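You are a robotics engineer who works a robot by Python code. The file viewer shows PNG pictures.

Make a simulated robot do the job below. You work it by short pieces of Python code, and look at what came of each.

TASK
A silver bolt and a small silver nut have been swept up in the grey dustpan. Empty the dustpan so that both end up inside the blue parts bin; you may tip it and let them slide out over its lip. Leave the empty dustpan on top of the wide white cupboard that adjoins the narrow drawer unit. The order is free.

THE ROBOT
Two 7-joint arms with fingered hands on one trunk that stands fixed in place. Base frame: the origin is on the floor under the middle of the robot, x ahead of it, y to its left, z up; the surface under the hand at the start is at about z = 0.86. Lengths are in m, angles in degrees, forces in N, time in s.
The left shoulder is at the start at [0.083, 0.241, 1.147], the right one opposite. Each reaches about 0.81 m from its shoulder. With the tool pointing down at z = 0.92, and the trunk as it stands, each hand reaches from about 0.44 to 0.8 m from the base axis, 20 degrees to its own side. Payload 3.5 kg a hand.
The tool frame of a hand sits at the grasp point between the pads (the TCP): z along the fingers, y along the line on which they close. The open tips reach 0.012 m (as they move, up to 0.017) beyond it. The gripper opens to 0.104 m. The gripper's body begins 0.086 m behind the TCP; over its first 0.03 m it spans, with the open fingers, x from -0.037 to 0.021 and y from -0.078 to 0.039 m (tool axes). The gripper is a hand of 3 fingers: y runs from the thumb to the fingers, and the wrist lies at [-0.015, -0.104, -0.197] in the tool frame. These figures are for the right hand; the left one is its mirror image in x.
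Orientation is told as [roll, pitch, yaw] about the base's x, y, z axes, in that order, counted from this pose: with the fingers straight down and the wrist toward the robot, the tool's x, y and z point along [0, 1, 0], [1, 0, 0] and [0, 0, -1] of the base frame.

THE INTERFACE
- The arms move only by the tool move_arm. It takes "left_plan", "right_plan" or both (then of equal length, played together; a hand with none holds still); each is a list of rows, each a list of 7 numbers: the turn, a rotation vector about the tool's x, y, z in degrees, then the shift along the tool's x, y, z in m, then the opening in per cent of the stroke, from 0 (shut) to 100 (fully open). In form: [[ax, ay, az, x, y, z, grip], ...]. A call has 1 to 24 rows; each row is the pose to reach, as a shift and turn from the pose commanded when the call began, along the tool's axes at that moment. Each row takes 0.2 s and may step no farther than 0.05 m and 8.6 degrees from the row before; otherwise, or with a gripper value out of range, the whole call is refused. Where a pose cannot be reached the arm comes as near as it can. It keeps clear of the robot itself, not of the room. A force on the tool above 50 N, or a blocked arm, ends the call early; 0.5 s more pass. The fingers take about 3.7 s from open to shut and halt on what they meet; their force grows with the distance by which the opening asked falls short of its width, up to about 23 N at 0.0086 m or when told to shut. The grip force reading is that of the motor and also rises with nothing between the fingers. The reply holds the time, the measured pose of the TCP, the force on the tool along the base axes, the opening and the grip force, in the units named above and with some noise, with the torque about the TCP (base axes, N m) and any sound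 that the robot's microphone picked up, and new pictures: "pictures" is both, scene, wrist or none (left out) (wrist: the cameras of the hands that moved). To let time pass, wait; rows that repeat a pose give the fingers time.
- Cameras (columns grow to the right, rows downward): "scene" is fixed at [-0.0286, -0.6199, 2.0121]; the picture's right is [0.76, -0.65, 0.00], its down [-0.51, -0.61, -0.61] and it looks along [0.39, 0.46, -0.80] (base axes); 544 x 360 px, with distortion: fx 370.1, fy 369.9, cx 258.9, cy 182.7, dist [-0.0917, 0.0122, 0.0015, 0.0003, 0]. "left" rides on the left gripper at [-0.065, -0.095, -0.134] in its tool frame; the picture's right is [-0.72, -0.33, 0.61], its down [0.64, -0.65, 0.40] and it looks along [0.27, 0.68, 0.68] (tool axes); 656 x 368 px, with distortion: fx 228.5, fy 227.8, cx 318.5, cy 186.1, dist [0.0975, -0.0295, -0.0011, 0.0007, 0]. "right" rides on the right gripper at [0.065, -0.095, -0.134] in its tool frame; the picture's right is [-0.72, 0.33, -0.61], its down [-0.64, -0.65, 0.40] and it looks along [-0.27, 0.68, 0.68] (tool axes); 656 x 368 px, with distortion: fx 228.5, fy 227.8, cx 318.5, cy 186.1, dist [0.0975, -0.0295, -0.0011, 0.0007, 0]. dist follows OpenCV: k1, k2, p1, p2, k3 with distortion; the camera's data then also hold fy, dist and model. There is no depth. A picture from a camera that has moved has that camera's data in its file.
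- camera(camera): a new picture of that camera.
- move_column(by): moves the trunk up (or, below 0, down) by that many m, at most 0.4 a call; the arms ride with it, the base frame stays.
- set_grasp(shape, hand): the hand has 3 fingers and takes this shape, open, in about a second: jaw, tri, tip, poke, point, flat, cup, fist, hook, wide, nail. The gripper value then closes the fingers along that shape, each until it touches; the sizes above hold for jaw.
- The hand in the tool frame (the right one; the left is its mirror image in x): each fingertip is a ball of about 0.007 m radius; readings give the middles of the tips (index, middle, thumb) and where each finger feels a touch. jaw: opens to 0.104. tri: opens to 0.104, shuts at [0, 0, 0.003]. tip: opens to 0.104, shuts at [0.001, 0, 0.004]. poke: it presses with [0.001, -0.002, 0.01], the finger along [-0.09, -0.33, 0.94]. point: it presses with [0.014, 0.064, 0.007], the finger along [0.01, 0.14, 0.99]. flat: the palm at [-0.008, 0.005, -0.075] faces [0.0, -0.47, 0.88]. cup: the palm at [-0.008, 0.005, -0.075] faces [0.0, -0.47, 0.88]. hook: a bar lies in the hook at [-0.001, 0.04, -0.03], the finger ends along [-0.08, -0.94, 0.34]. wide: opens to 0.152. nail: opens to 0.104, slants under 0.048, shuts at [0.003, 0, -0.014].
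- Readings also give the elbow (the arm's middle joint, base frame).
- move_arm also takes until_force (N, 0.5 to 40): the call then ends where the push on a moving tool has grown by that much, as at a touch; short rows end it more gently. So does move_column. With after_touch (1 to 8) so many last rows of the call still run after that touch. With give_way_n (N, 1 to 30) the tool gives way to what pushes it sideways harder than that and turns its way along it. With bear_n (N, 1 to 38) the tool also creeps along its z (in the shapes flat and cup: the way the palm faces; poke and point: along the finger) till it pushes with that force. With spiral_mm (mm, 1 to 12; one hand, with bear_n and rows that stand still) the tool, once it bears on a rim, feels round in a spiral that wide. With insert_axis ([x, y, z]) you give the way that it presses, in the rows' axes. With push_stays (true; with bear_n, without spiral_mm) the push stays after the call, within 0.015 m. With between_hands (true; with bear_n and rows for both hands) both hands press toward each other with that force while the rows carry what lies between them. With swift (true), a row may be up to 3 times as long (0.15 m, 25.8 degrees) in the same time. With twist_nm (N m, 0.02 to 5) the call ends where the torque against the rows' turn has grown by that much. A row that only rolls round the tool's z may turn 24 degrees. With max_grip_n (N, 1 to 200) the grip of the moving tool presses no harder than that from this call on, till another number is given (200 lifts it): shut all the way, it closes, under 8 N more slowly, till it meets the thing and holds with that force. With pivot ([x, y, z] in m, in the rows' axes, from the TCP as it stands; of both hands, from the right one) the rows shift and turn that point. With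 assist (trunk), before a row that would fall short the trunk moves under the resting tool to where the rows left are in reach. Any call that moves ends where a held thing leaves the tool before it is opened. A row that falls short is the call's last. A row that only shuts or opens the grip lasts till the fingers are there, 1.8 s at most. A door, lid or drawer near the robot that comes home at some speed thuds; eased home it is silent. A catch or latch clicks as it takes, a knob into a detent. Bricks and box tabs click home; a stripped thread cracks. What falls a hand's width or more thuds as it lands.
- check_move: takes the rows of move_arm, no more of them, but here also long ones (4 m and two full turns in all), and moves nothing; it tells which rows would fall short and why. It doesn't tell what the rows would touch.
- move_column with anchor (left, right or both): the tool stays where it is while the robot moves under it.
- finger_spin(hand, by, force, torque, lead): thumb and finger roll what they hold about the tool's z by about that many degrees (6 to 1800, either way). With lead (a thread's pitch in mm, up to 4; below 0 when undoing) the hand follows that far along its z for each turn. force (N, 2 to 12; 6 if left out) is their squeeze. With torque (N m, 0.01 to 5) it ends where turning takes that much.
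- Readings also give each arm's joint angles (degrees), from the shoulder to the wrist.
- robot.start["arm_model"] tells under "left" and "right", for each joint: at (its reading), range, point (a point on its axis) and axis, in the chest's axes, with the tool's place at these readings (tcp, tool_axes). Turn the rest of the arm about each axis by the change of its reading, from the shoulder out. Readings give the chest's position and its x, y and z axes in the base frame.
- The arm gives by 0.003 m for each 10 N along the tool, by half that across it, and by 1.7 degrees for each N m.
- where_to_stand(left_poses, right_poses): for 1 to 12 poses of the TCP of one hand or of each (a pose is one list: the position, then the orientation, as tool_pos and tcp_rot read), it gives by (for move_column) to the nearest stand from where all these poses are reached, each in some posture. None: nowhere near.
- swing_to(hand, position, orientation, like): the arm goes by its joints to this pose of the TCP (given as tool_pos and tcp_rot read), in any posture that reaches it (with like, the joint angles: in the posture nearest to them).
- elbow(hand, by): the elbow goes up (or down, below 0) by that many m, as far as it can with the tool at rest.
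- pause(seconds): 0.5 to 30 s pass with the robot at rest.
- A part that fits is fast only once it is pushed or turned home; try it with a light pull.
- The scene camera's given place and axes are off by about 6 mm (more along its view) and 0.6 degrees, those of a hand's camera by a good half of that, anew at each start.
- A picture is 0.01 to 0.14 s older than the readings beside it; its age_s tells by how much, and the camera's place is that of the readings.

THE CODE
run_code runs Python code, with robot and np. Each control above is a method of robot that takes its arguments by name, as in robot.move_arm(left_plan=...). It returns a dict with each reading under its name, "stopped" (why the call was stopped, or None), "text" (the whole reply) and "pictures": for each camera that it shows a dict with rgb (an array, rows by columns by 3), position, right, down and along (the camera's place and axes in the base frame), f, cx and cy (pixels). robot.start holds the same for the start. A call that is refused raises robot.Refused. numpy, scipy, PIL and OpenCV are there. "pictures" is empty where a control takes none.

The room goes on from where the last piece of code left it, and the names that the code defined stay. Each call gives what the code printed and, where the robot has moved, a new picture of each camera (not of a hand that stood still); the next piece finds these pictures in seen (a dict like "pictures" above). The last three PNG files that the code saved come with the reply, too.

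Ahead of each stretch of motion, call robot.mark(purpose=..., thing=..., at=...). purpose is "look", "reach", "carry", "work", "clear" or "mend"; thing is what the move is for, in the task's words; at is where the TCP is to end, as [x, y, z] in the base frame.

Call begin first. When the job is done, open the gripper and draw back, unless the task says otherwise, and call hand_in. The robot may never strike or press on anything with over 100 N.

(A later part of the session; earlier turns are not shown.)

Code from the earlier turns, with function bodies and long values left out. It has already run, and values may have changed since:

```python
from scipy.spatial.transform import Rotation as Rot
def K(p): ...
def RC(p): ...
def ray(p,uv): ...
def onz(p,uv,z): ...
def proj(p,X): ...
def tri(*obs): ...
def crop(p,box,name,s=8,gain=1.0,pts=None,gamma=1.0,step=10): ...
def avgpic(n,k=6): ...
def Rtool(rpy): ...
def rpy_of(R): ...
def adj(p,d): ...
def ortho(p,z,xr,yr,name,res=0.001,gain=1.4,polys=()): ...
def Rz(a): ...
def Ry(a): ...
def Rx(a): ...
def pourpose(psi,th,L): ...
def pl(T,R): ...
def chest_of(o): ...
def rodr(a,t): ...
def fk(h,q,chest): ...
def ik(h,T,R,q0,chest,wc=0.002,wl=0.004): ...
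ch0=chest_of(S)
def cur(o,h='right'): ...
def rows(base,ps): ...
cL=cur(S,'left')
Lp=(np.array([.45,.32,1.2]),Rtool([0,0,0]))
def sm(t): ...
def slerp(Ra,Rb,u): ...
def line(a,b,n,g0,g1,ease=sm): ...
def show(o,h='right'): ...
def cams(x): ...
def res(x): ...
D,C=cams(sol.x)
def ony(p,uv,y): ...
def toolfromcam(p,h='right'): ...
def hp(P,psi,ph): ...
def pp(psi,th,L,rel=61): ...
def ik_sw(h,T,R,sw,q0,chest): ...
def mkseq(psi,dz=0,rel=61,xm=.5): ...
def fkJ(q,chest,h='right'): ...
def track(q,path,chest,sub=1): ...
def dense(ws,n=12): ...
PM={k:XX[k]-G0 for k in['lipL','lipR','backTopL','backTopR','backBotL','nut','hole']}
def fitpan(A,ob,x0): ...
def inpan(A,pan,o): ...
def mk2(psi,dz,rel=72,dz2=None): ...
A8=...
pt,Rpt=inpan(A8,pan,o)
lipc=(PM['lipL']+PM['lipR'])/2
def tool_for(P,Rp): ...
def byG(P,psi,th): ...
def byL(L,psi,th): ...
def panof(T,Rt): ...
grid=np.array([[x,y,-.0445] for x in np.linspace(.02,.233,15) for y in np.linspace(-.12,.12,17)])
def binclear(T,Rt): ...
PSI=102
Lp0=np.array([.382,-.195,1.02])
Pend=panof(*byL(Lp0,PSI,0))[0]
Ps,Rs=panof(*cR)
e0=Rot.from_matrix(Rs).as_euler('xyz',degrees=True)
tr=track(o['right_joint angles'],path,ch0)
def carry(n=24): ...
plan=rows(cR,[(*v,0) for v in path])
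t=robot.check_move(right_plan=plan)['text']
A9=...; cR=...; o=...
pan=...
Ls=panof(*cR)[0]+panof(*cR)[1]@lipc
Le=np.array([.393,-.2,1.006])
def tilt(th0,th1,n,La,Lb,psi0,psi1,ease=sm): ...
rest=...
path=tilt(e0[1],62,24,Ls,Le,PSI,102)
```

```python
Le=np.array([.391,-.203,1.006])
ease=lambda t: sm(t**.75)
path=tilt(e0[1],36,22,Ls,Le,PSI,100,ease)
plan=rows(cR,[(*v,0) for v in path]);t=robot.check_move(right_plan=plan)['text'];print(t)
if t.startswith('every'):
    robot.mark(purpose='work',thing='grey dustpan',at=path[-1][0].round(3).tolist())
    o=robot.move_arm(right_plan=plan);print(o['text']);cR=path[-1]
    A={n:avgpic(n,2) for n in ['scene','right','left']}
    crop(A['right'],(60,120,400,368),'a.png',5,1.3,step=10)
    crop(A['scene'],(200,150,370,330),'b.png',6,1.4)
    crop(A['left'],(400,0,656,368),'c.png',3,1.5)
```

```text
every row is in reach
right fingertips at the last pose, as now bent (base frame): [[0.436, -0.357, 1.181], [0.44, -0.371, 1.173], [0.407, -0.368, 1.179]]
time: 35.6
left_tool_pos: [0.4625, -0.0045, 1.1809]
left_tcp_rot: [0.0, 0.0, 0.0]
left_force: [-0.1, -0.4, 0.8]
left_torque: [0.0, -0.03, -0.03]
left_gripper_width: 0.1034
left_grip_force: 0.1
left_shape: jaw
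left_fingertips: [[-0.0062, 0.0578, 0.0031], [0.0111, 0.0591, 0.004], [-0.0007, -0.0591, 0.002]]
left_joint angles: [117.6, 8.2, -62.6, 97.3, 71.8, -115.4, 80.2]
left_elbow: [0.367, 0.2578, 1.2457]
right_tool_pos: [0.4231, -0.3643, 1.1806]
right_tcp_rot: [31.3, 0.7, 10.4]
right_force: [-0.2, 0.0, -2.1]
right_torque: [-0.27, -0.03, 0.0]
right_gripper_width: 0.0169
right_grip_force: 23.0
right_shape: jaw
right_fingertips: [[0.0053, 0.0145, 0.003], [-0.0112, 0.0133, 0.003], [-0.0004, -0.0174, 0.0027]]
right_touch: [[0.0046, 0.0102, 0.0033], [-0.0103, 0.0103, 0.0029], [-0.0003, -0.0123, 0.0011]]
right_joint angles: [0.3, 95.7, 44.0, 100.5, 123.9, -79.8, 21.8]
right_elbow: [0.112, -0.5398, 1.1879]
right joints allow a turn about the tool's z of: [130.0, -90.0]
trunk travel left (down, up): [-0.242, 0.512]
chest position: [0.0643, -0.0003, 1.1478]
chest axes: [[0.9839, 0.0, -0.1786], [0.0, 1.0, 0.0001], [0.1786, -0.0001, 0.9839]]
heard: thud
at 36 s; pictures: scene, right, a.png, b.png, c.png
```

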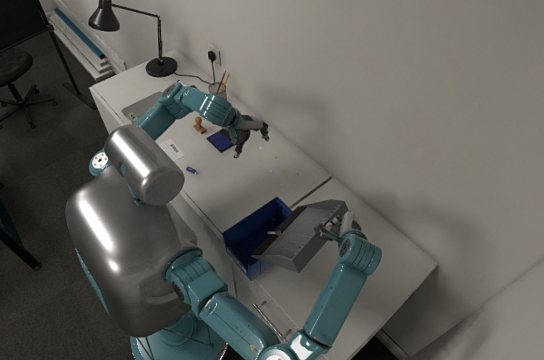

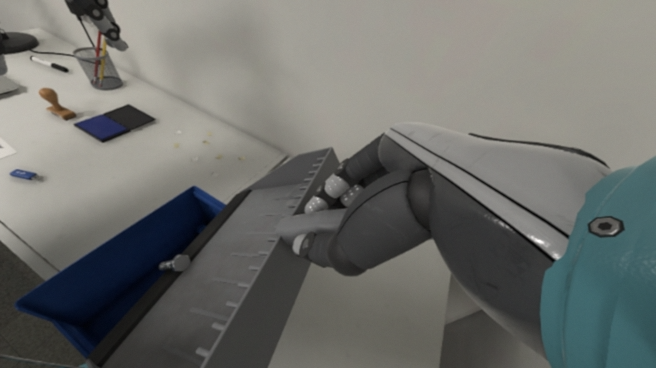

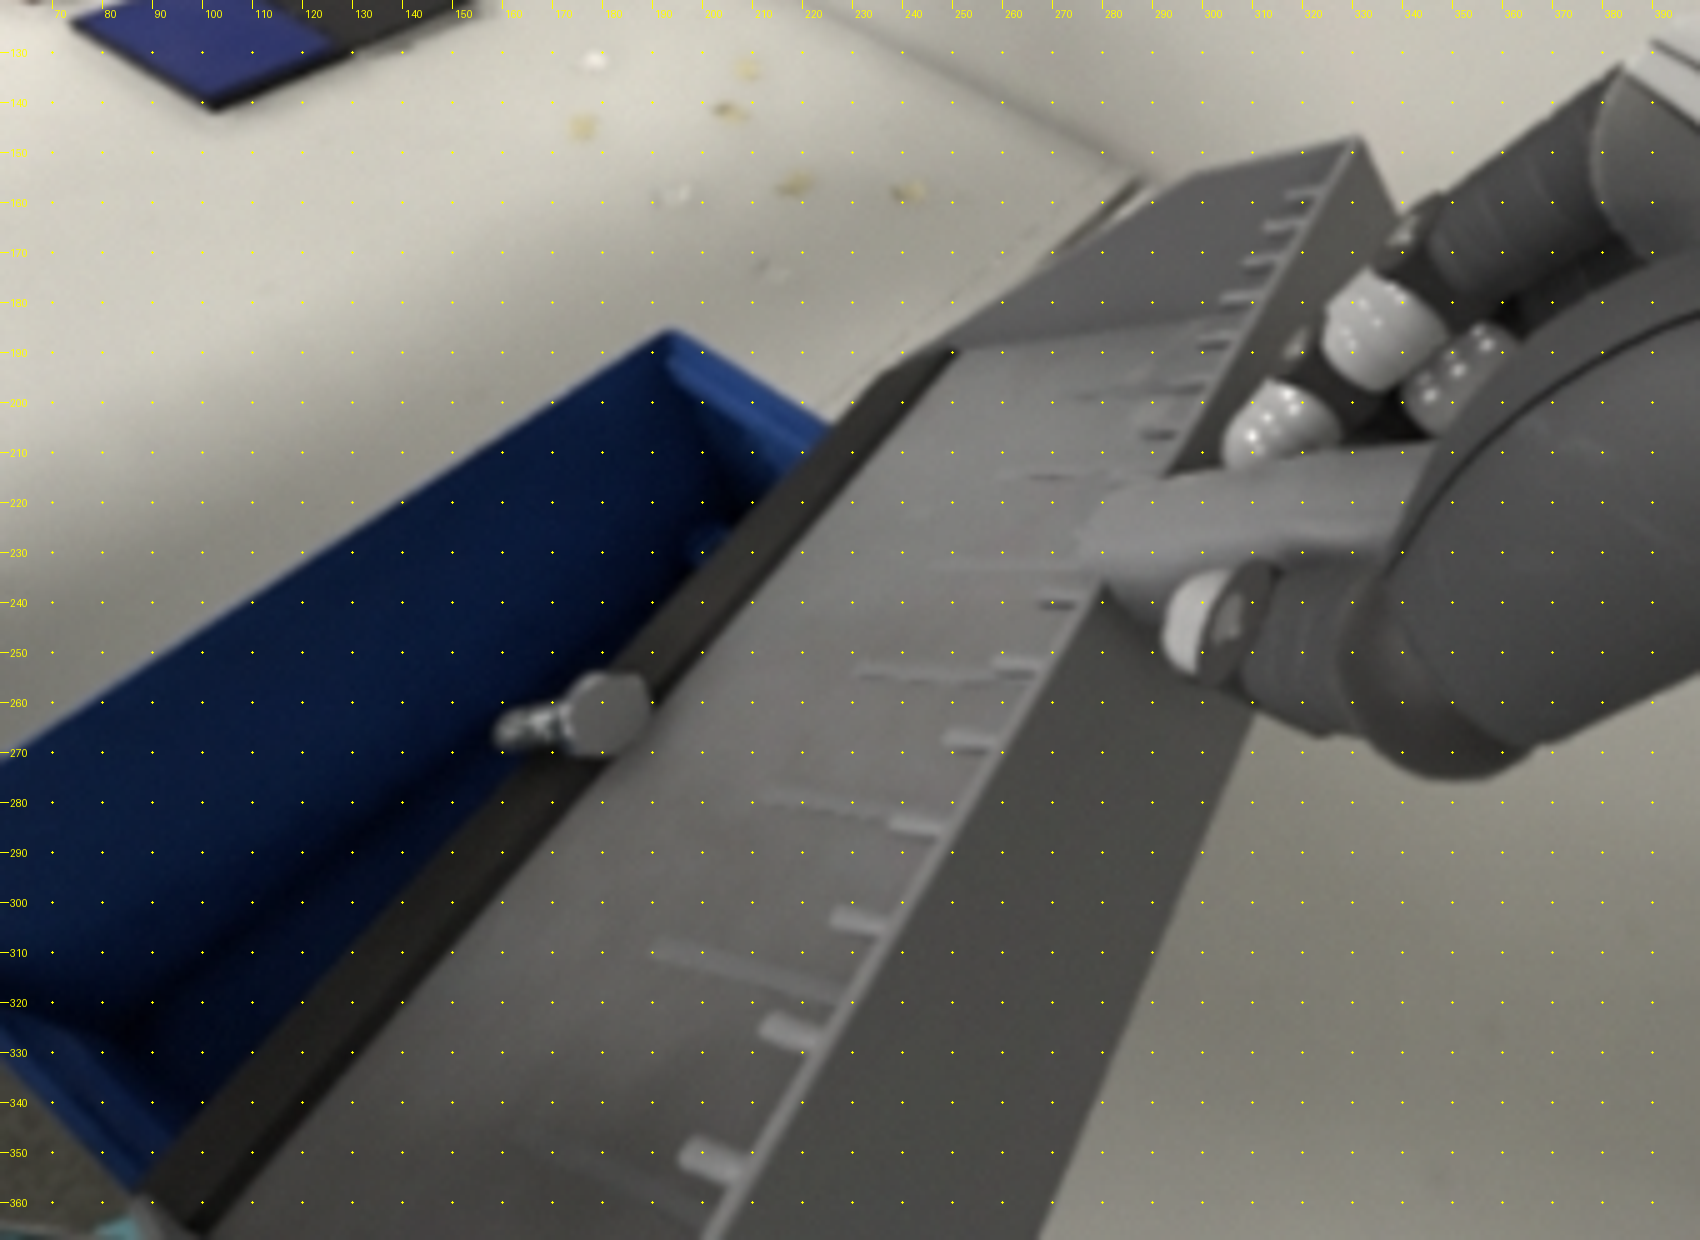

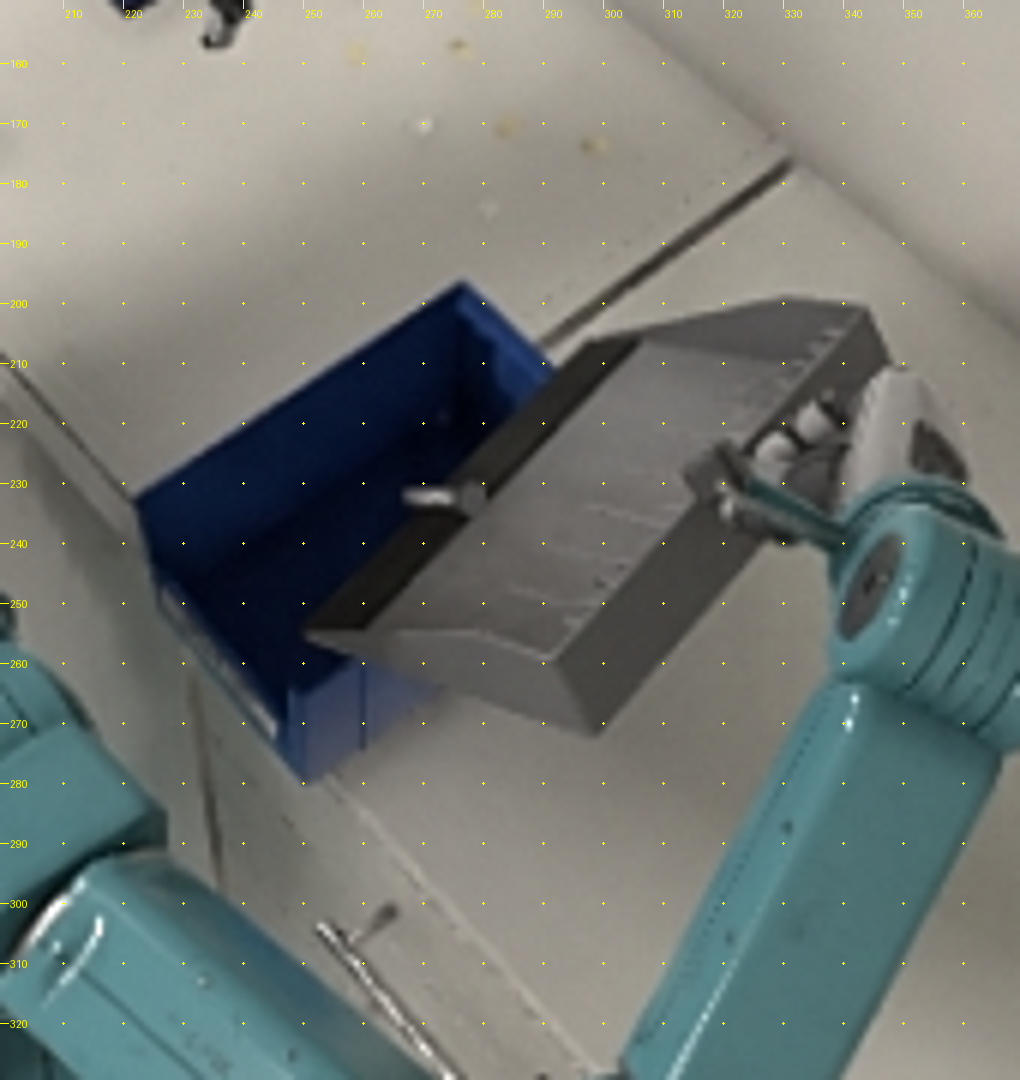

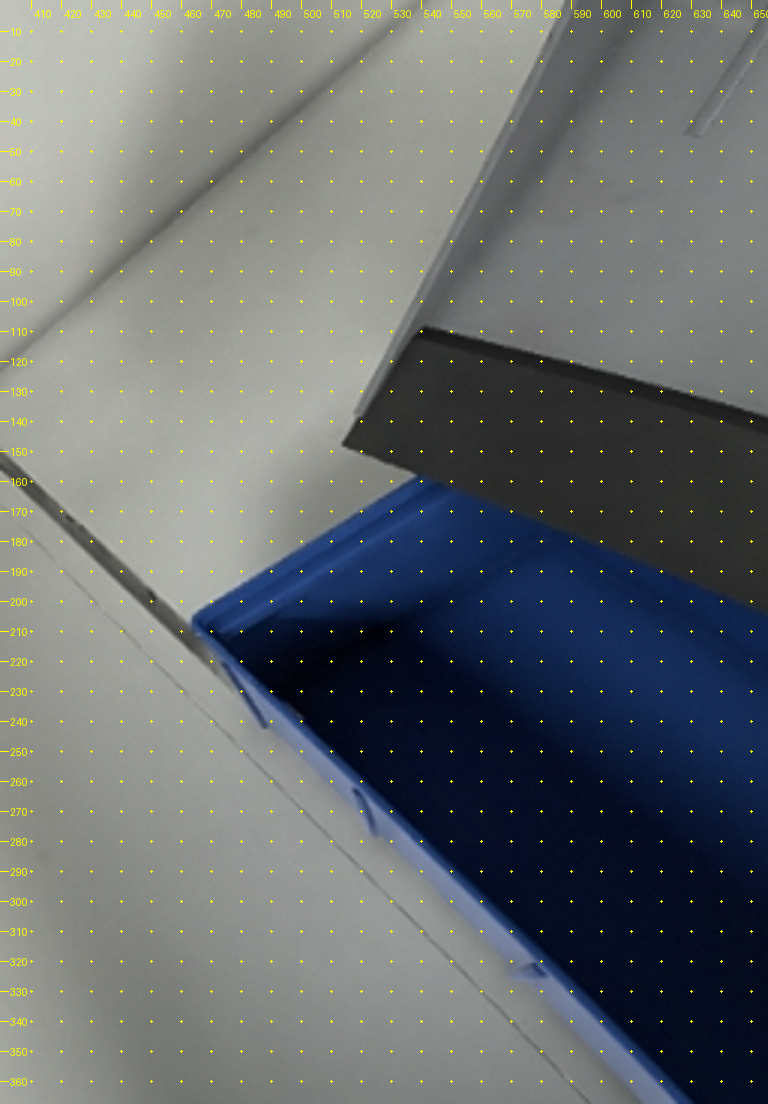

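```python
path=tilt(36,54,11,Le,Le+[.004,0,0],100,100)
plan=rows(cR,[(*v,0) for v in path]);t=robot.check_move(right_plan=plan)['text'];print(t)
if t.startswith('every'):
    robot.mark(purpose='work',thing='grey dustpan',at=path[-1][0].round(3).tolist())
    o=robot.move_arm(right_plan=plan);show(o);print(o.get('heard'));cR=path[-1];Le=Le+[.004,0,0]
    A={n:avgpic(n,2) for n in ['scene','right','left']}
    crop(A['right'],(60,120,400,368),'a.png',5,1.3,step=10,gamma=.75)
    crop(A['scene'],(200,150,370,330),'b.png',6,1.4,gamma=.75)
    crop(A['left'],(400,0,656,368),'c.png',3,1.5,gamma=.75)
```

```text
every row is in reach
right fingertips at the last pose, as now bent (base frame): [[0.429, -0.297, 1.222], [0.432, -0.312, 1.218], [0.4, -0.307, 1.221]]
None {'time': 38.2, 'right_tool_pos': [0.417, -0.3043, 1.2242], 'right_tcp_rot': [13.5, 0.7, 10.1], 'right_force': [0.5, 0.0, -1.9], 'right_torque': [-0.05, 0.01, 0.0], 'right_gripper_width': 0.0169, 'right_grip_force': 22.5, 'right_shape': 'jaw', 'right_fingertips': [[0.0053, 0.0145, 0.003], [-0.0112, 0.0133, 0.003], [-0.0004, -0.0174, 0.0027]], 'right_touch': [[0.0055, 0.0096, 0.0034], [-0.0109, 0.01, 0.0026], [0.0003, -0.0126, 0.0036]], 'right_joint angles': [3.4, 112.6, 46.5, 107.8, 120.7, -78.1, 31.2], 'right_elbow': [0.1211, -0.5096, 1.2738], "right joints allow a turn about the tool's z of": [100.0, -110.0], 'chest position': [0.0643, -0.0003, 1.1478]}
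thud
at 38 s; pictures: scene, right, a.png, b.png, c.png
```

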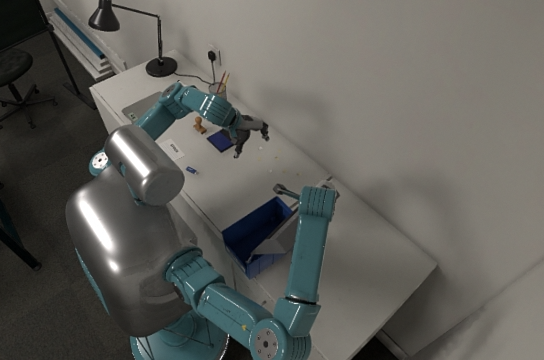

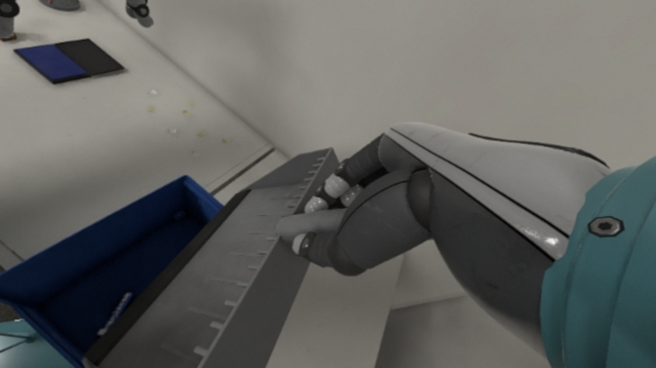

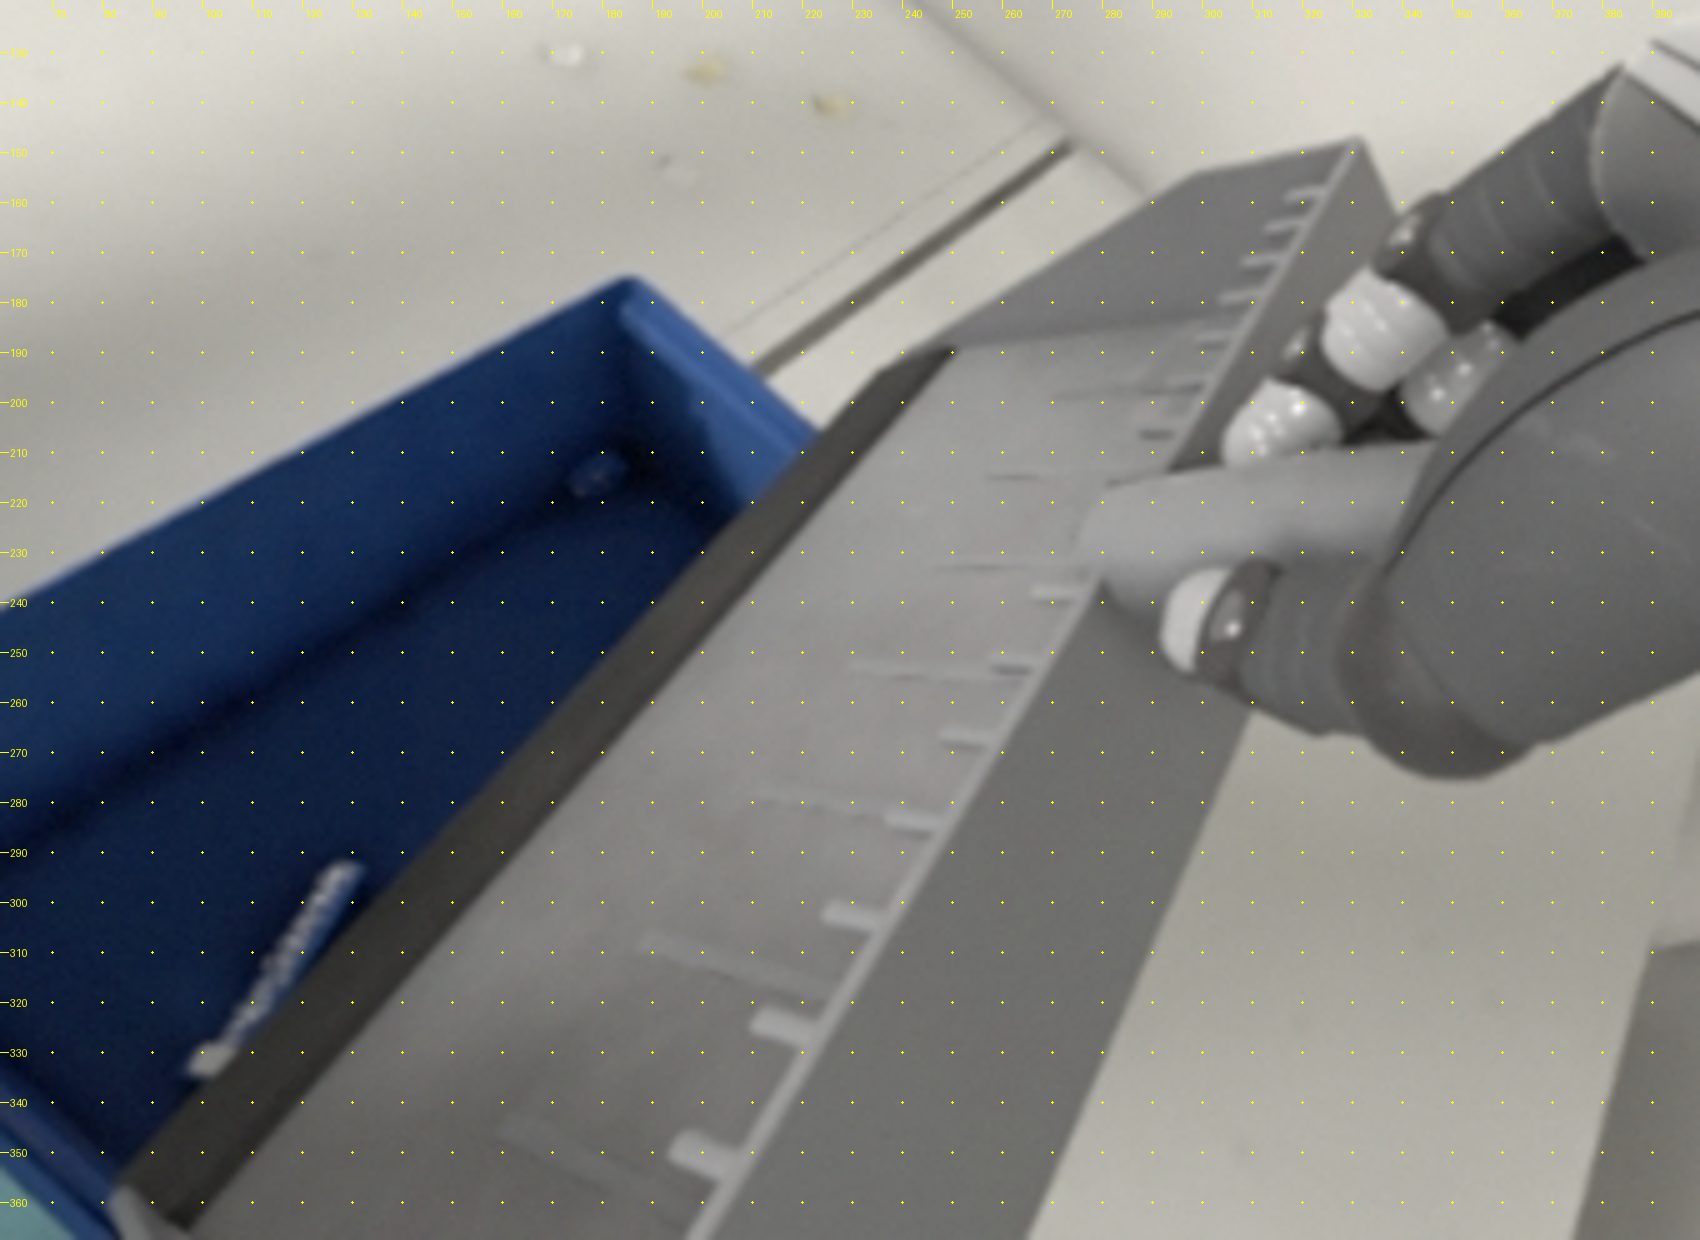

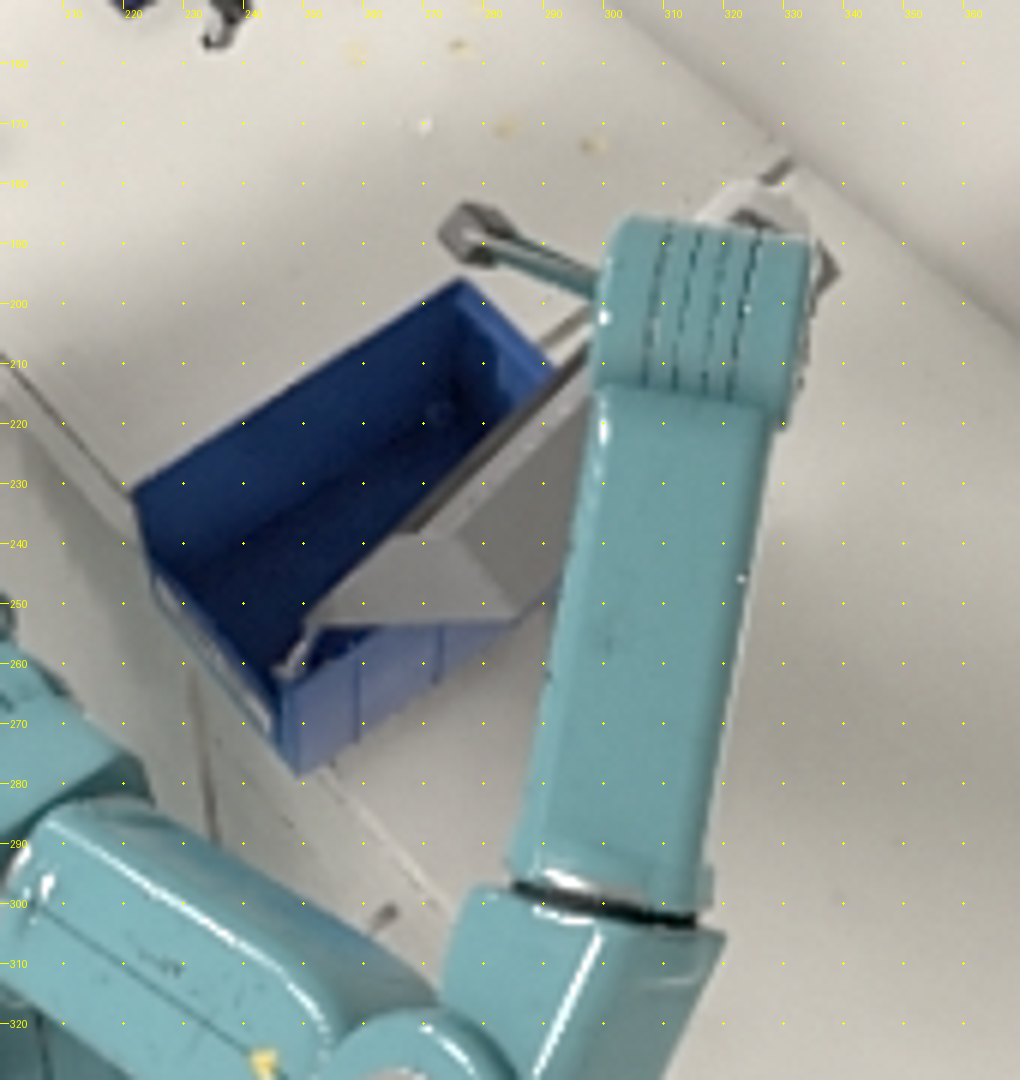

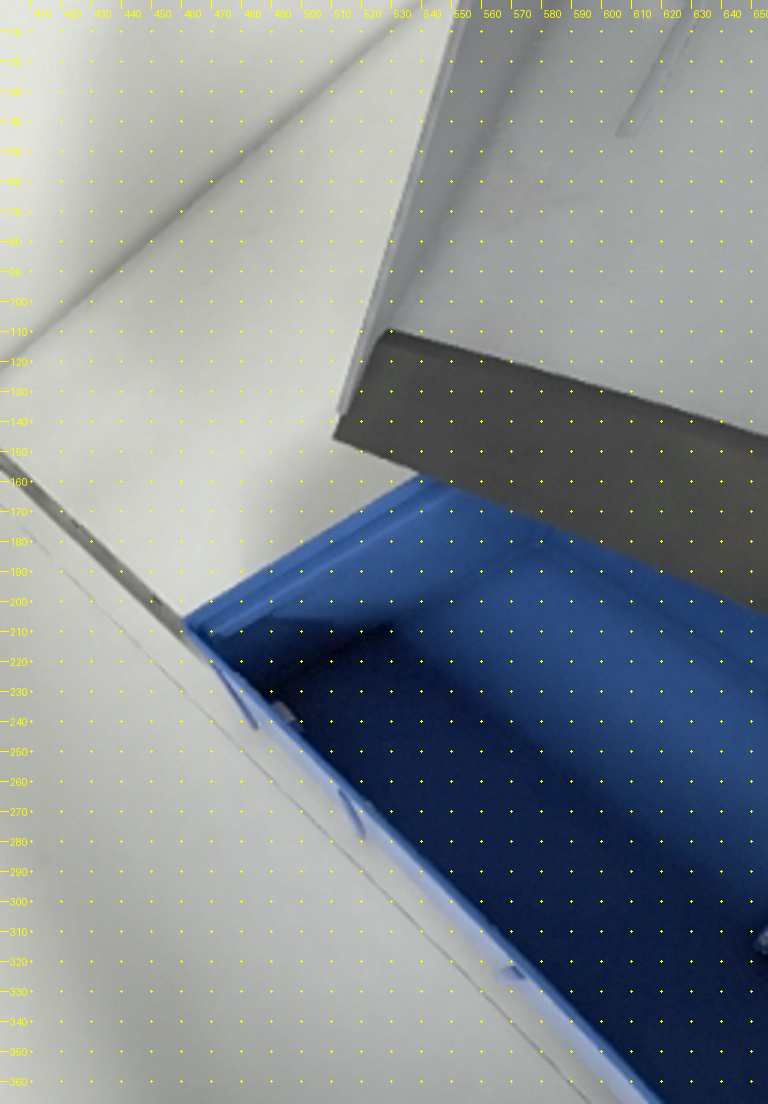

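```python
A10=A;cs={n[0]:adj(A[n],D[n[0]]) for n in A}
print('nut',tri((cs['r'],(179,214.5)),(cs['s'],(272.8,218))),'bolt head',tri((cs['r'],(102,331.5)),(cs['s'],(247.5,261))))
print('binFL',tri((cs['r'],(185.7,174.3)),(cs['s'],(276.3,195.5)),(cs['l'],(460,206.5))))
pan=fitpan(A,[('r','lipR',(235.5,194)),('r','backTopR',(331.7,146.6)),('r','kinkR',(298,154.5)),('r','stripR',(251.3,189)),('s','lipL',(249.8,254)),('s','backBotL',(285.5,252.5)),('l','lipR',(510,145.3))],[.42,-.3,1.22,0,54,100])
print(inpan(A,pan,o)[0],pt)
obst={'sc8':((.606,-.002),.011),'sc5':((.618,.077),.011),'sc2':((.626,.152),.011),'usb1':((.39,.255),.01),'usb2':((.37,.305),.012),'pad':((.527,.282),0),'pad2':((.67,.282),0)}
def spot(G,psi):
    R=Rz(psi)[:2,:2];cl={}
    for k,(p,rr) in obst.items():
        x=R.T@(np.array(p)-G);cl[k]=np.linalg.norm(np.maximum(0,np.maximum([.02,-.12]-x,x-[.233,.12])))-rr
    cn=G+np.array([[.02,.12],[.02,-.12],[.233,.12],[.233,-.12]])@R.T
    cl['bin']=cn[:,1].min()+.09;cl['edge']=cn[:,0].min()-.283;return cl
for psi in [125,130,135,140,145,150,160,170,180]:
    b=max(((min(spot(np.array([x,y]),psi).values()),x,y) for x in np.arange(.48,.62,.004) for y in np.arange(-.04,.12,.004)));print(psi,np.round(b,3))
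def viaL(ws,ns):
    out=[]
    for a,b,n in zip(ws[:-1],ws[1:],ns):
        for i in range(1,n+1):
            w=np.array(a)+(np.array(b)-a)*i/n;out.append(byL(w[:3],w[3],w[4]))
    return out
w0=[*Le,100,54]
for ws in [[w0,[.39,0,1.025,118,38],[.39,.17,.96,137,28],[.39,.17,.868,137,25]],
           [w0,[.39,-.15,1.025,105,30],[.39,.17,1.0,137,20],[.39,.17,.868,137,20]],
           [w0,[.39,-.19,1.025,105,22],[.39,.17,1.0,137,20],[.39,.17,.868,137,20]]]:
    path=viaL(ws,[8,12,4])
    print(robot.check_move(right_plan=rows(cR,[(*v,0) for v in path]),left_plan=rows(cL,line(cL,Lp,10,100,100)+[(*Lp,100)]*14))['text'].split('\n')[0])
    for x in track(o['right_joint angles'],path,ch0)[3::4]: print('  ',x[0].round(0),x[1].round(2),x[2].round(2))
```

```text
nut (array([ 0.4776, -0.1032,  0.8691]), [[-0.0, -0.0], [0.0, 0.0]]) bolt head (array([ 0.2947, -0.1825,  0.8849]), [[0.2, 0.0], [-0.0, -0.0]])
binFL (array([ 0.4948, -0.0975,  0.9891]), [[-0.6, 0.5], [0.3, -0.2], [-0.1, -0.0]])
pan [ 0.4161 -0.3013  1.2227] [ 1.7 53.3 99.8] rms 0.71
lips [ 0.2786 -0.2167  1.0115] [ 0.5155 -0.1818  1.0081]
tips in pan [[0.0029, -0.0168, 0.0036], [-0.0036, -0.0161, -0.0116], [-0.0, 0.0149, -0.0023]] rel [-66.8  -1.4   0.8]
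[ 0.00132916 -0.00243546  0.00176931] [ 0.00195933 -0.00440341  0.00272008]
125 [0.017 0.532 0.028]
130 [0.015 0.54  0.024]
135 [0.015 0.548 0.02 ]
140 [0.017 0.556 0.016]
145 [0.017 0.56  0.016]
150 [0.015 0.564 0.02 ]
160 [0.017 0.56  0.036]
170 [0.031 0.584 0.056]
180 [0.046 0.568 0.076]
right hand would fall short: row 17, 18, 19, 20, 21, 22, 23, 24 (row 17: joint 2 at its end (1 is at the shoulder); short by 0.013 m and 1.0 degrees; another posture of the arm reaches the last pose; with assist the robot looks for a place from which the rows are in reach)
   [ -8. 120.  50. 107. 131. -65.  28.] [ 0.15 -0.49  1.3 ] [ 0.37 -0.34  1.4 ]
   [-23. 131.  57. 101. 142. -55.  21.] [ 0.21 -0.45  1.32] [ 0.43 -0.28  1.37]
   [-34. 139.  61.  96. 146. -49.  14.] [ 0.26 -0.42  1.31] [ 0.47 -0.24  1.33]
   [-45. 149.  66.  87. 151. -47.   7.] [ 0.31 -0.38  1.29] [ 0.52 -0.18  1.29]
   [-56. 161.  71.  72. 154. -51.  -1.] [ 0.36 -0.31  1.26] [ 0.56 -0.12  1.25]
   [-69. 159.  70.  73. 153. -44.  -9.] [ 0.37 -0.32  1.19] [ 0.57 -0.13  1.14]
right hand would fall short: row 19, 20, 21, 22, 23, 24 (row 19: joint 2 at its end (1 is at the shoulder); short by 0.027 m and 2.0 degrees; another posture of the arm reaches the last pose; with assist the robot looks for a place from which the rows are in reach)
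   [ -1. 106.  45. 104. 126. -75.  25.] [ 0.12 -0.53  1.24] [ 0.35 -0.44  1.38]
   [ -8. 101.  44.  99. 134. -71.  17.] [ 0.13 -0.53  1.22] [ 0.38 -0.48  1.33]
   [-25. 118.  47.  99. 150. -55.   7.] [ 0.19 -0.5   1.27] [ 0.45 -0.38  1.3 ]
   [-42. 138.  58.  89. 162. -50.  -2.] [ 0.28 -0.43  1.28] [ 0.52 -0.27  1.27]
   [-57. 162.  66.  64. 168. -56.  -9.] [ 0.36 -0.31  1.25] [ 0.59 -0.15  1.25]
   [-70. 161.  65.  67. 166. -46. -19.] [ 0.37 -0.32  1.18] [ 0.59 -0.15  1.11]
right hand would fall short: row 19, 20, 21, 22, 23, 24 (row 19: joint 1, 2 at its end (1 is at the shoulder); short by 0.024 m and 2.0 degrees; another posture of the arm reaches the last pose; with assist the robot looks for a place from which the rows are in reach)
   [ -2. 101.  44.  99. 127. -78.  19.] [ 0.12 -0.53  1.22] [ 0.36 -0.48  1.36]
   [-11.  97.  40.  87. 141. -76.   5.] [ 0.12 -0.54  1.19] [ 0.39 -0.56  1.28]
   [-27. 115.  43.  94. 157. -59.  -2.] [ 0.19 -0.51  1.25] [ 0.46 -0.43  1.27]
   [-42. 137.  53.  88. 168. -51.  -8.] [ 0.28 -0.43  1.28] [ 0.52 -0.3   1.26]
   [-55. 163.  62.  64. 174. -56. -12.] [ 0.36 -0.3   1.26] [ 0.59 -0.15  1.25]
   [-68. 162.  61.  67. 172. -46. -22.] [ 0.37 -0.31  1.19] [ 0.59 -0.15  1.11]
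at 38 s; pictures: scene
```

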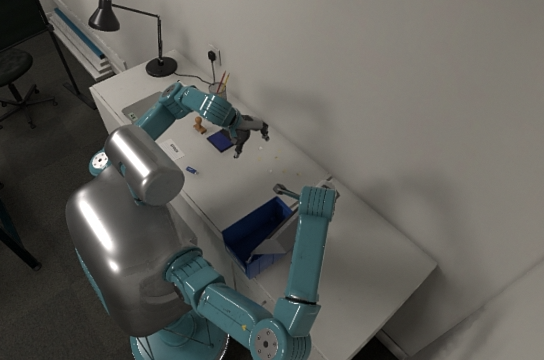

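```python
pt,Rpt=inpan(A10,pan,o)
qn=np.array(o['right_joint angles']);chn=chest_of(o)
def swingsim(q1,n=10,pr=False):
    cl=[];xs=[];zs=[]
    for i in range(n+1):
        q=qn+(q1-qn)*i/n;T,R,p=fk('right',q,chn);P,Rp=panof(T,R);c=binclear(T,R);L=[P+Rp@PM[k] for k in('lipL','lipR')]
        cl.append(c[0]);xs.append(L[0][0]);zs.append(T[2])
        if pr: print('  ',T.round(3),Rot.from_matrix(Rp).as_euler('xyz',degrees=True).round(0),L[0].round(3),L[1].round(3),c[0],'elb',p[3].round(2),'wr',p[5].round(2))
    return min(cl),round(min(xs),3),round(max(zs),3)
for w in [[.39,0,1.04,118,40],[.39,.1,1.04,128,32],[.385,.17,1.04,137,28],[.385,.17,1.0,137,28],[.385,.17,.95,137,28]]:
    for sw in [45,60,75,90,105]:
        q1,e=ik_sw('right',*byL(w[:3],w[3],w[4]),sw,np.array([100,40,-60,100,110,-70,30.]),chn)
        print(w,sw,q1.round(0),round(e,3),swingsim(q1,30))
```

```text
tips in pan [[0.0029, -0.0168, 0.0036], [-0.0036, -0.0161, -0.0116], [-0.0, 0.0149, -0.0023]] rel [-66.8  -1.4   0.8]
[0.39, 0, 1.04, 118, 40] 45 [  99.   37.  -34.   99.   96. -100.   44.] 0.0 (np.float64(0.017), np.float64(0.276), np.float64(1.224))
[0.39, 0, 1.04, 118, 40] 60 [109.  45. -51.  99. 105. -88.  42.] 0.0 (np.float64(0.017), np.float64(0.276), np.float64(1.225))
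[0.39, 0, 1.04, 118, 40] 75 [123.  50. -71.  99. 115. -77.  38.] 0.0 (np.float64(0.017), np.float64(0.276), np.float64(1.225))
[0.39, 0, 1.04, 118, 40] 90 [140.  52. -95.  99. 126. -67.  31.] 0.0 (np.float64(0.017), np.float64(0.276), np.float64(1.224))
[0.39, 0, 1.04, 118, 40] 105 [ 157.   48. -118.   99.  140.  -58.   22.] 0.0 (np.float64(0.017), np.float64(0.255), np.float64(1.224))
[0.39, 0.1, 1.04, 128, 32] 45 [ 96.  22. -38.  86.  93. -92.  36.] 0.0 (np.float64(0.017), np.float64(0.276), np.float64(1.224))
[0.39, 0.1, 1.04, 128, 32] 60 [103.  29. -52.  86. 104. -82.  34.] 0.0 (np.float64(0.017), np.float64(0.276), np.float64(1.224))
[0.39, 0.1, 1.04, 128, 32] 75 [113.  34. -69.  86. 116. -72.  30.] 0.0 (np.float64(0.017), np.float64(0.276), np.float64(1.224))
[0.39, 0.1, 1.04, 128, 32] 90 [125.  36. -87.  86. 129. -63.  24.] 0.0 (np.float64(0.017), np.float64(0.276), np.float64(1.224))
[0.39, 0.1, 1.04, 128, 32] 105 [ 137.   35. -105.   86.  144.  -55.   15.] 0.0 (np.float64(0.017), np.float64(0.273), np.float64(1.224))
[0.385, 0.17, 1.04, 137, 28] 45 [ 98.   8. -41.  66.  94. -88.  23.] 0.0 (np.float64(0.017), np.float64(0.276), np.float64(1.226))
[0.385, 0.17, 1.04, 137, 28] 60 [104.  13. -55.  66. 107. -80.  21.] 0.0 (np.float64(0.017), np.float64(0.276), np.float64(1.226))
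[0.385, 0.17, 1.04, 137, 28] 75 [111.  17. -69.  66. 120. -72.  18.] 0.0 (np.float64(0.017), np.float64(0.276), np.float64(1.225))
[0.385, 0.17, 1.04, 137, 28] 90 [119.  18. -85.  66. 134. -66.  13.] 0.0 (np.float64(0.017), np.float64(0.276), np.float64(1.225))
[0.385, 0.17, 1.04, 137, 28] 105 [ 127.   18. -100.   66.  150.  -60.    5.] 0.0 (np.float64(0.017), np.float64(0.276), np.float64(1.224))
[0.385, 0.17, 1.0, 137, 28] 45 [ 92.  10. -42.  71.  92. -86.  23.] 0.0 (np.float64(0.017), np.float64(0.276), np.float64(1.224))
[0.385, 0.17, 1.0, 137, 28] 60 [ 99.  15. -55.  71. 105. -77.  21.] 0.0 (np.float64(0.017), np.float64(0.276), np.float64(1.224))
[0.385, 0.17, 1.0, 137, 28] 75 [106.  19. -70.  71. 118. -69.  18.] 0.0 (np.float64(0.017), np.float64(0.276), np.float64(1.224))
[0.385, 0.17, 1.0, 137, 28] 90 [115.  21. -86.  71. 132. -61.  12.] 0.0 (np.float64(0.017), np.float64(0.276), np.float64(1.224))
[0.385, 0.17, 1.0, 137, 28] 105 [ 124.   20. -101.   71.  148.  -55.    4.] 0.0 (np.float64(0.017), np.float64(0.276), np.float64(1.224))
[0.385, 0.17, 0.95, 137, 28] 45 [ 85.  11. -43.  76.  90. -83.  21.] 0.0 (np.float64(0.0), np.float64(0.276), np.float64(1.224))
[0.385, 0.17, 0.95, 137, 28] 60 [ 92.  17. -57.  76. 102. -73.  20.] 0.0 (np.float64(0.017), np.float64(0.276), np.float64(1.224))
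[0.385, 0.17, 0.95, 137, 28] 75 [101.  21. -71.  76. 115. -64.  17.] 0.0 (np.float64(0.017), np.float64(0.276), np.float64(1.224))
[0.385, 0.17, 0.95, 137, 28] 90 [110.  23. -87.  76. 129. -56.  11.] 0.0 (np.float64(0.017), np.float64(0.276), np.float64(1.224))
[0.385, 0.17, 0.95, 137, 28] 105 [ 120.   22. -103.   76.  146.  -50.    2.] 0.0 (np.float64(0.017), np.float64(0.276), np.float64(1.224))
at 38 s; pictures: none, as the robot has not moved
```

```python
PS=138;Gf=np.array([.554,.018,.9095]);Lf=Gf+Rz(PS)@lipc;print(Lf,{k:round(v,3) for k,v in spot(Gf[:2],PS).items()})
lo=np.array([.25,-.245,.86]);hi=np.array([.497,-.088,.991])
def dbin(X): X=np.atleast_2d(X);return np.linalg.norm(np.maximum(0,np.maximum(lo-X,X-hi)),axis=1).min().round(3)
def armclear(q):
    T,R,p=fk('right',q,chn);u=np.linspace(0,1,20)[:,None]
    return dict(fore=dbin(p[3]+(p[5]-p[3])*u),hand=dbin(p[5]+(T+R@[-.015,-.04,-.11]-p[5])*u),cam=dbin(T+R@[.065,-.095,-.134]),thumb=dbin(T+R@[0,-.06,-.06]))
for th in [20,26,32,38]:
    T,R=byL(Lf,PS,th);Tf=(Gf-R@pt,R)
    for sw in [75,90,100]:
        q1,e=ik_sw('right',*Tf,sw,np.array([100,40,-60,100,110,-70,30.]),chn);print(th,sw,q1.round(0),armclear(q1))
Tov=byL([Lf[0],Lf[1],.985],PS,32)
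q1,e=ik_sw('right',*Tov,88,np.array([100,40,-60,100,110,-70,30.]),chn);print(q1.round(0));print(swingsim(q1,12,True))
```

```text
[0.3809959  0.17370403 0.86540384] {'sc8': np.float64(0.061), 'sc5': np.float64(0.017), 'sc2': np.float64(0.017), 'usb1': np.float64(0.037), 'usb2': np.float64(0.084), 'pad': np.float64(0.058), 'pad2': np.float64(0.154), 'bin': np.float64(0.032), 'edge': np.float64(0.018)}
20 75 [ 82.  18. -76.  57. 125. -60. -13.] {'fore': np.float64(0.052), 'hand': np.float64(0.103), 'cam': np.float64(0.067), 'thumb': np.float64(0.062)}
20 90 [ 89.  19. -92.  57. 141. -54. -19.] {'fore': np.float64(0.064), 'hand': np.float64(0.103), 'cam': np.float64(0.067), 'thumb': np.float64(0.062)}
20 100 [  94.   18. -102.   57.  153.  -52.  -25.] {'fore': np.float64(0.072), 'hand': np.float64(0.103), 'cam': np.float64(0.067), 'thumb': np.float64(0.062)}
26 75 [ 83.  20. -76.  62. 118. -57.  -9.] {'fore': np.float64(0.063), 'hand': np.float64(0.097), 'cam': np.float64(0.067), 'thumb': np.float64(0.061)}
26 90 [ 91.  20. -92.  62. 134. -51. -15.] {'fore': np.float64(0.075), 'hand': np.float64(0.097), 'cam': np.float64(0.067), 'thumb': np.float64(0.061)}
26 100 [  96.   20. -102.   62.  146.  -47.  -20.] {'fore': np.float64(0.083), 'hand': np.float64(0.097), 'cam': np.float64(0.067), 'thumb': np.float64(0.061)}
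32 75 [ 83.  21. -76.  67. 110. -56.  -5.] {'fore': np.float64(0.073), 'hand': np.float64(0.091), 'cam': np.float64(0.069), 'thumb': np.float64(0.06)}
32 90 [ 92.  21. -92.  67. 125. -48. -10.] {'fore': np.float64(0.086), 'hand': np.float64(0.091), 'cam': np.float64(0.069), 'thumb': np.float64(0.06)}
32 100 [  98.   21. -102.   67.  137.  -44.  -15.] {'fore': np.float64(0.093), 'hand': np.float64(0.091), 'cam': np.float64(0.069), 'thumb': np.float64(0.06)}
38 75 [ 84.  21. -76.  72. 102. -55.   0.] {'fore': np.float64(0.081), 'hand': np.float64(0.087), 'cam': np.float64(0.073), 'thumb': np.float64(0.06)}
38 90 [ 93.  22. -92.  72. 116. -47.  -4.] {'fore': np.float64(0.095), 'hand': np.float64(0.087), 'cam': np.float64(0.073), 'thumb': np.float64(0.06)}
38 100 [  99.   21. -102.   72.  128.  -41.   -8.] {'fore': np.float64(0.101), 'hand': np.float64(0.087), 'cam': np.float64(0.073), 'thumb': np.float64(0.06)}
[115.  19. -83.  73. 125. -62.  16.]
   [ 0.416 -0.304  1.224] [  2.  53. 100.] [ 0.276 -0.218  1.011] [ 0.513 -0.184  1.008] 0.017 elb [ 0.12 -0.51  1.28] wr [ 0.33 -0.38  1.41]
   [ 0.422 -0.344  1.22 ] [-2. 44. 93.] [ 0.295 -0.213  1.023] [ 0.534 -0.198  1.028] 0.032 elb [ 0.1  -0.53  1.24] wr [ 0.32 -0.44  1.39]
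   [ 0.431 -0.371  1.207] [-3. 34. 89.] [ 0.313 -0.202  1.034] [ 0.552 -0.199  1.044] 0.043 elb [ 0.1  -0.54  1.2 ] wr [ 0.32 -0.49  1.36]
   [ 0.446 -0.381  1.189] [-3. 25. 89.] [ 0.329 -0.186  1.045] [ 0.568 -0.185  1.057] 0.053 elb [ 0.11 -0.54  1.16] wr [ 0.34 -0.53  1.32]
   [ 0.467 -0.372  1.17 ] [-3. 16. 91.] [ 0.343 -0.163  1.055] [ 0.582 -0.155  1.069] 0.064 elb [ 0.13 -0.54  1.12] wr [ 0.36 -0.54  1.28]
   [ 0.491 -0.345  1.156] [-4. 10. 95.] [ 0.352 -0.133  1.066] [ 0.59  -0.11   1.081] 0.074 elb [ 0.16 -0.53  1.09] wr [ 0.4  -0.53  1.24]
   [ 0.515 -0.301  1.148] [ -4.   5. 101.] [ 0.356 -0.096  1.075] [ 0.591 -0.052  1.093] 0.084 elb [ 0.2  -0.51  1.08] wr [ 0.44 -0.5   1.22]
   [ 0.534 -0.243  1.147] [ -5.   3. 107.] [ 0.353 -0.056  1.082] [0.581 0.015 1.102] 0.092 elb [ 0.24 -0.49  1.07] wr [ 0.49 -0.45  1.21]
   [ 0.544 -0.177  1.152] [ -5.   4. 114.] [ 0.342 -0.014  1.082] [0.559 0.085 1.105] 0.096 elb [ 0.28 -0.46  1.08] wr [ 0.52 -0.39  1.21]
   [ 0.544 -0.108  1.157] [ -5.   7. 121.] [0.326 0.026 1.074] [0.529 0.151 1.097] 0.098 elb [ 0.32 -0.43  1.11] wr [ 0.55 -0.32  1.23]
   [ 0.536 -0.042  1.159] [ -5.  13. 128.] [0.31  0.058 1.054] [0.497 0.206 1.073] 0.103 elb [ 0.35 -0.39  1.14] wr [ 0.56 -0.24  1.25]
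   [0.524 0.015 1.156] [ -3.  21. 133.] [0.299 0.079 1.023] [0.471 0.245 1.035] 0.11 elb [ 0.36 -0.35  1.18] wr [ 0.55 -0.17  1.28]
   [0.514 0.058 1.146] [  0.  32. 138.] [0.301 0.085 0.985] [0.461 0.262 0.985] 0.117 elb [ 0.37 -0.31  1.22] wr [ 0.54 -0.1   1.3 ]
(np.float64(0.017), np.float64(0.276), np.float64(1.224))
at 38 s; pictures: none, as the robot has not moved
```

```python
TH=25
Tov=byL([Lf[0],Lf[1],.965],PS,TH)
Lp=(np.array([.45,.36,1.2]),Rtool([0,0,-15]))
up=byL([Le[0],Le[1]+.02,1.035],101,48)
rp=rows(cR,line(cR,up,12,0,0));lp=rows(cL,line(cL,Lp,12,100,100))
t=robot.check_move(right_plan=rp,left_plan=lp)['text'];print(t)
if t.startswith('every'):
    robot.mark(purpose='carry',thing='grey dustpan',at=(Gf-Tov[1]@pt).round(3).tolist())
    o=robot.move_arm(right_plan=rp,left_plan=lp);show(o);show(o,'left');cR=up;cL=Lp
    qn=np.array(o['right_joint angles']);chn=chest_of(o)
    q1=np.array([109,19,-85,67,130,-61,8.])
    q1,e=ik_sw('right',*Tov,90,q1,chn);sim=swingsim(q1,16,True);print(q1.round(0),sim)
```

```text
every row is in reach
left fingertips at the last pose, as now bent (base frame): [[0.504, 0.34, 1.197], [0.51, 0.356, 1.196], [0.393, 0.376, 1.198]]
right fingertips at the last pose, as now bent (base frame): [[0.433, -0.297, 1.239], [0.436, -0.311, 1.234], [0.404, -0.308, 1.237]]
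None {'time': 41.0, 'right_tool_pos': [0.4203, -0.3053, 1.2395], 'right_tcp_rot': [18.5, -0.5, 12.7], 'right_force': [0.0, 1.4, -2.3], 'right_torque': [-0.09, -0.02, -0.03], 'right_gripper_width': 0.0158, 'right_grip_force': 22.7, 'right_shape': 'jaw', 'right_fingertips': [[0.0053, 0.0145, 0.003], [-0.0124, 0.0141, 0.0038], [-0.0016, -0.0176, 0.0029]], 'right_touch': [[0.005, 0.0093, 0.004], [-0.0118, 0.0098, 0.0041], [-0.0012, -0.0114, 0.0022]], 'right_joint angles': [1.5, 112.0, 47.8, 102.7, 125.7, -77.6, 26.6], 'right_elbow': [0.1246, -0.5131, 1.276], "right joints allow a turn about the tool's z of": [100.0, -100.0], 'chest position': [0.064, 0.0001, 1.1478]}
None {'time': 41.0, 'left_tool_pos': [0.4497, 0.3631, 1.2012], 'left_tcp_rot': [-0.1, 0.0, -14.7], 'left_force': [-0.3, -0.2, -0.1], 'left_torque': [0.02, 0.0, 0.0], 'left_gripper_width': 0.1034, 'left_grip_force': 0.0, 'left_shape': 'jaw', 'left_fingertips': [[-0.0062, 0.0578, 0.0031], [0.0111, 0.0591, 0.004], [-0.0007, -0.0591, 0.002]], 'left_joint angles': [122.2, 71.6, -64.0, 103.8, 96.4, -98.6, 20.6], 'left_elbow': [0.1894, 0.518, 1.2035], "left joints allow a turn about the tool's z of": [80.0, -120.0], 'chest position': [0.064, 0.0001, 1.1478]}
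   [ 0.421 -0.305  1.239] [ -0.  48. 101.] [ 0.277 -0.207  1.035] [ 0.512 -0.161  1.036] 0.044 elb [ 0.12 -0.51  1.27] wr [ 0.33 -0.4   1.42]
   [ 0.425 -0.338  1.234] [-2. 41. 96.] [ 0.291 -0.206  1.042] [ 0.528 -0.177  1.05 ] 0.051 elb [ 0.11 -0.52  1.25] wr [ 0.33 -0.45  1.4 ]
   [ 0.431 -0.364  1.223] [-3. 34. 93.] [ 0.304 -0.203  1.048] [ 0.543 -0.185  1.061] 0.057 elb [ 0.1  -0.53  1.22] wr [ 0.33 -0.49  1.37]
   [ 0.439 -0.381  1.208] [-4. 27. 91.] [ 0.317 -0.197  1.054] [ 0.556 -0.186  1.069] 0.063 elb [ 0.1  -0.54  1.19] wr [ 0.33 -0.53  1.34]
   [ 0.451 -0.388  1.19 ] [-4. 20. 91.] [ 0.329 -0.187  1.059] [ 0.567 -0.179  1.075] 0.068 elb [ 0.11 -0.54  1.16] wr [ 0.35 -0.55  1.31]
   [ 0.465 -0.384  1.172] [-4. 14. 92.] [ 0.339 -0.173  1.064] [ 0.578 -0.161  1.081] 0.072 elb [ 0.12 -0.54  1.13] wr [ 0.36 -0.56  1.27]
   [ 0.483 -0.37   1.155] [-4.  9. 94.] [ 0.348 -0.154  1.068] [ 0.586 -0.135  1.086] 0.077 elb [ 0.14 -0.54  1.11] wr [ 0.39 -0.56  1.24]
   [ 0.501 -0.345  1.142] [-4.  4. 97.] [ 0.355 -0.13   1.072] [ 0.591 -0.1    1.091] 0.081 elb [ 0.17 -0.53  1.09] wr [ 0.42 -0.54  1.21]
   [ 0.519 -0.31   1.132] [ -5.   1. 101.] [ 0.358 -0.103  1.076] [ 0.592 -0.057  1.095] 0.084 elb [ 0.19 -0.51  1.07] wr [ 0.45 -0.52  1.19]
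   [ 0.535 -0.268  1.127] [ -5.  -1. 106.] [ 0.357 -0.072  1.078] [ 0.587 -0.009  1.099] 0.082 elb [ 0.22 -0.5   1.07] wr [ 0.48 -0.48  1.17]
   [ 0.546 -0.22   1.124] [ -5.  -2. 111.] [ 0.352 -0.04   1.077] [0.576 0.043 1.1  ] 0.079 elb [ 0.25 -0.48  1.07] wr [ 0.51 -0.44  1.17]
   [ 0.552 -0.169  1.124] [ -6.  -1. 116.] [ 0.343 -0.008  1.073] [0.558 0.095 1.097] 0.078 elb [ 0.28 -0.46  1.08] wr [ 0.54 -0.39  1.17]
   [ 0.553 -0.117  1.125] [ -5.   1. 121.] [0.331 0.023 1.064] [0.536 0.145 1.087] 0.076 elb [ 0.31 -0.43  1.09] wr [ 0.56 -0.33  1.18]
   [ 0.549 -0.067  1.124] [ -5.   5. 126.] [0.318 0.049 1.048] [0.511 0.19  1.068] 0.072 elb [ 0.33 -0.41  1.11] wr [ 0.57 -0.28  1.19]
   [ 0.541 -0.022  1.12 ] [ -4.  11. 130.] [0.307 0.069 1.026] [0.488 0.226 1.041] 0.072 elb [ 0.35 -0.38  1.14] wr [ 0.57 -0.23  1.21]
   [0.533 0.016 1.113] [ -2.  17. 134.] [0.3   0.082 0.997] [0.47  0.251 1.006] 0.075 elb [ 0.36 -0.35  1.16] wr [ 0.57 -0.17  1.22]
   [0.527 0.045 1.104] [ -0.  25. 138.] [0.301 0.085 0.965] [0.461 0.262 0.965] 0.08 elb [ 0.37 -0.32  1.19] wr [ 0.57 -0.13  1.24]
[110.  21. -87.  72. 134. -58.   7.] (np.float64(0.044), np.float64(0.277), np.float64(1.239))
at 41 s; pictures: scene, right, left
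```

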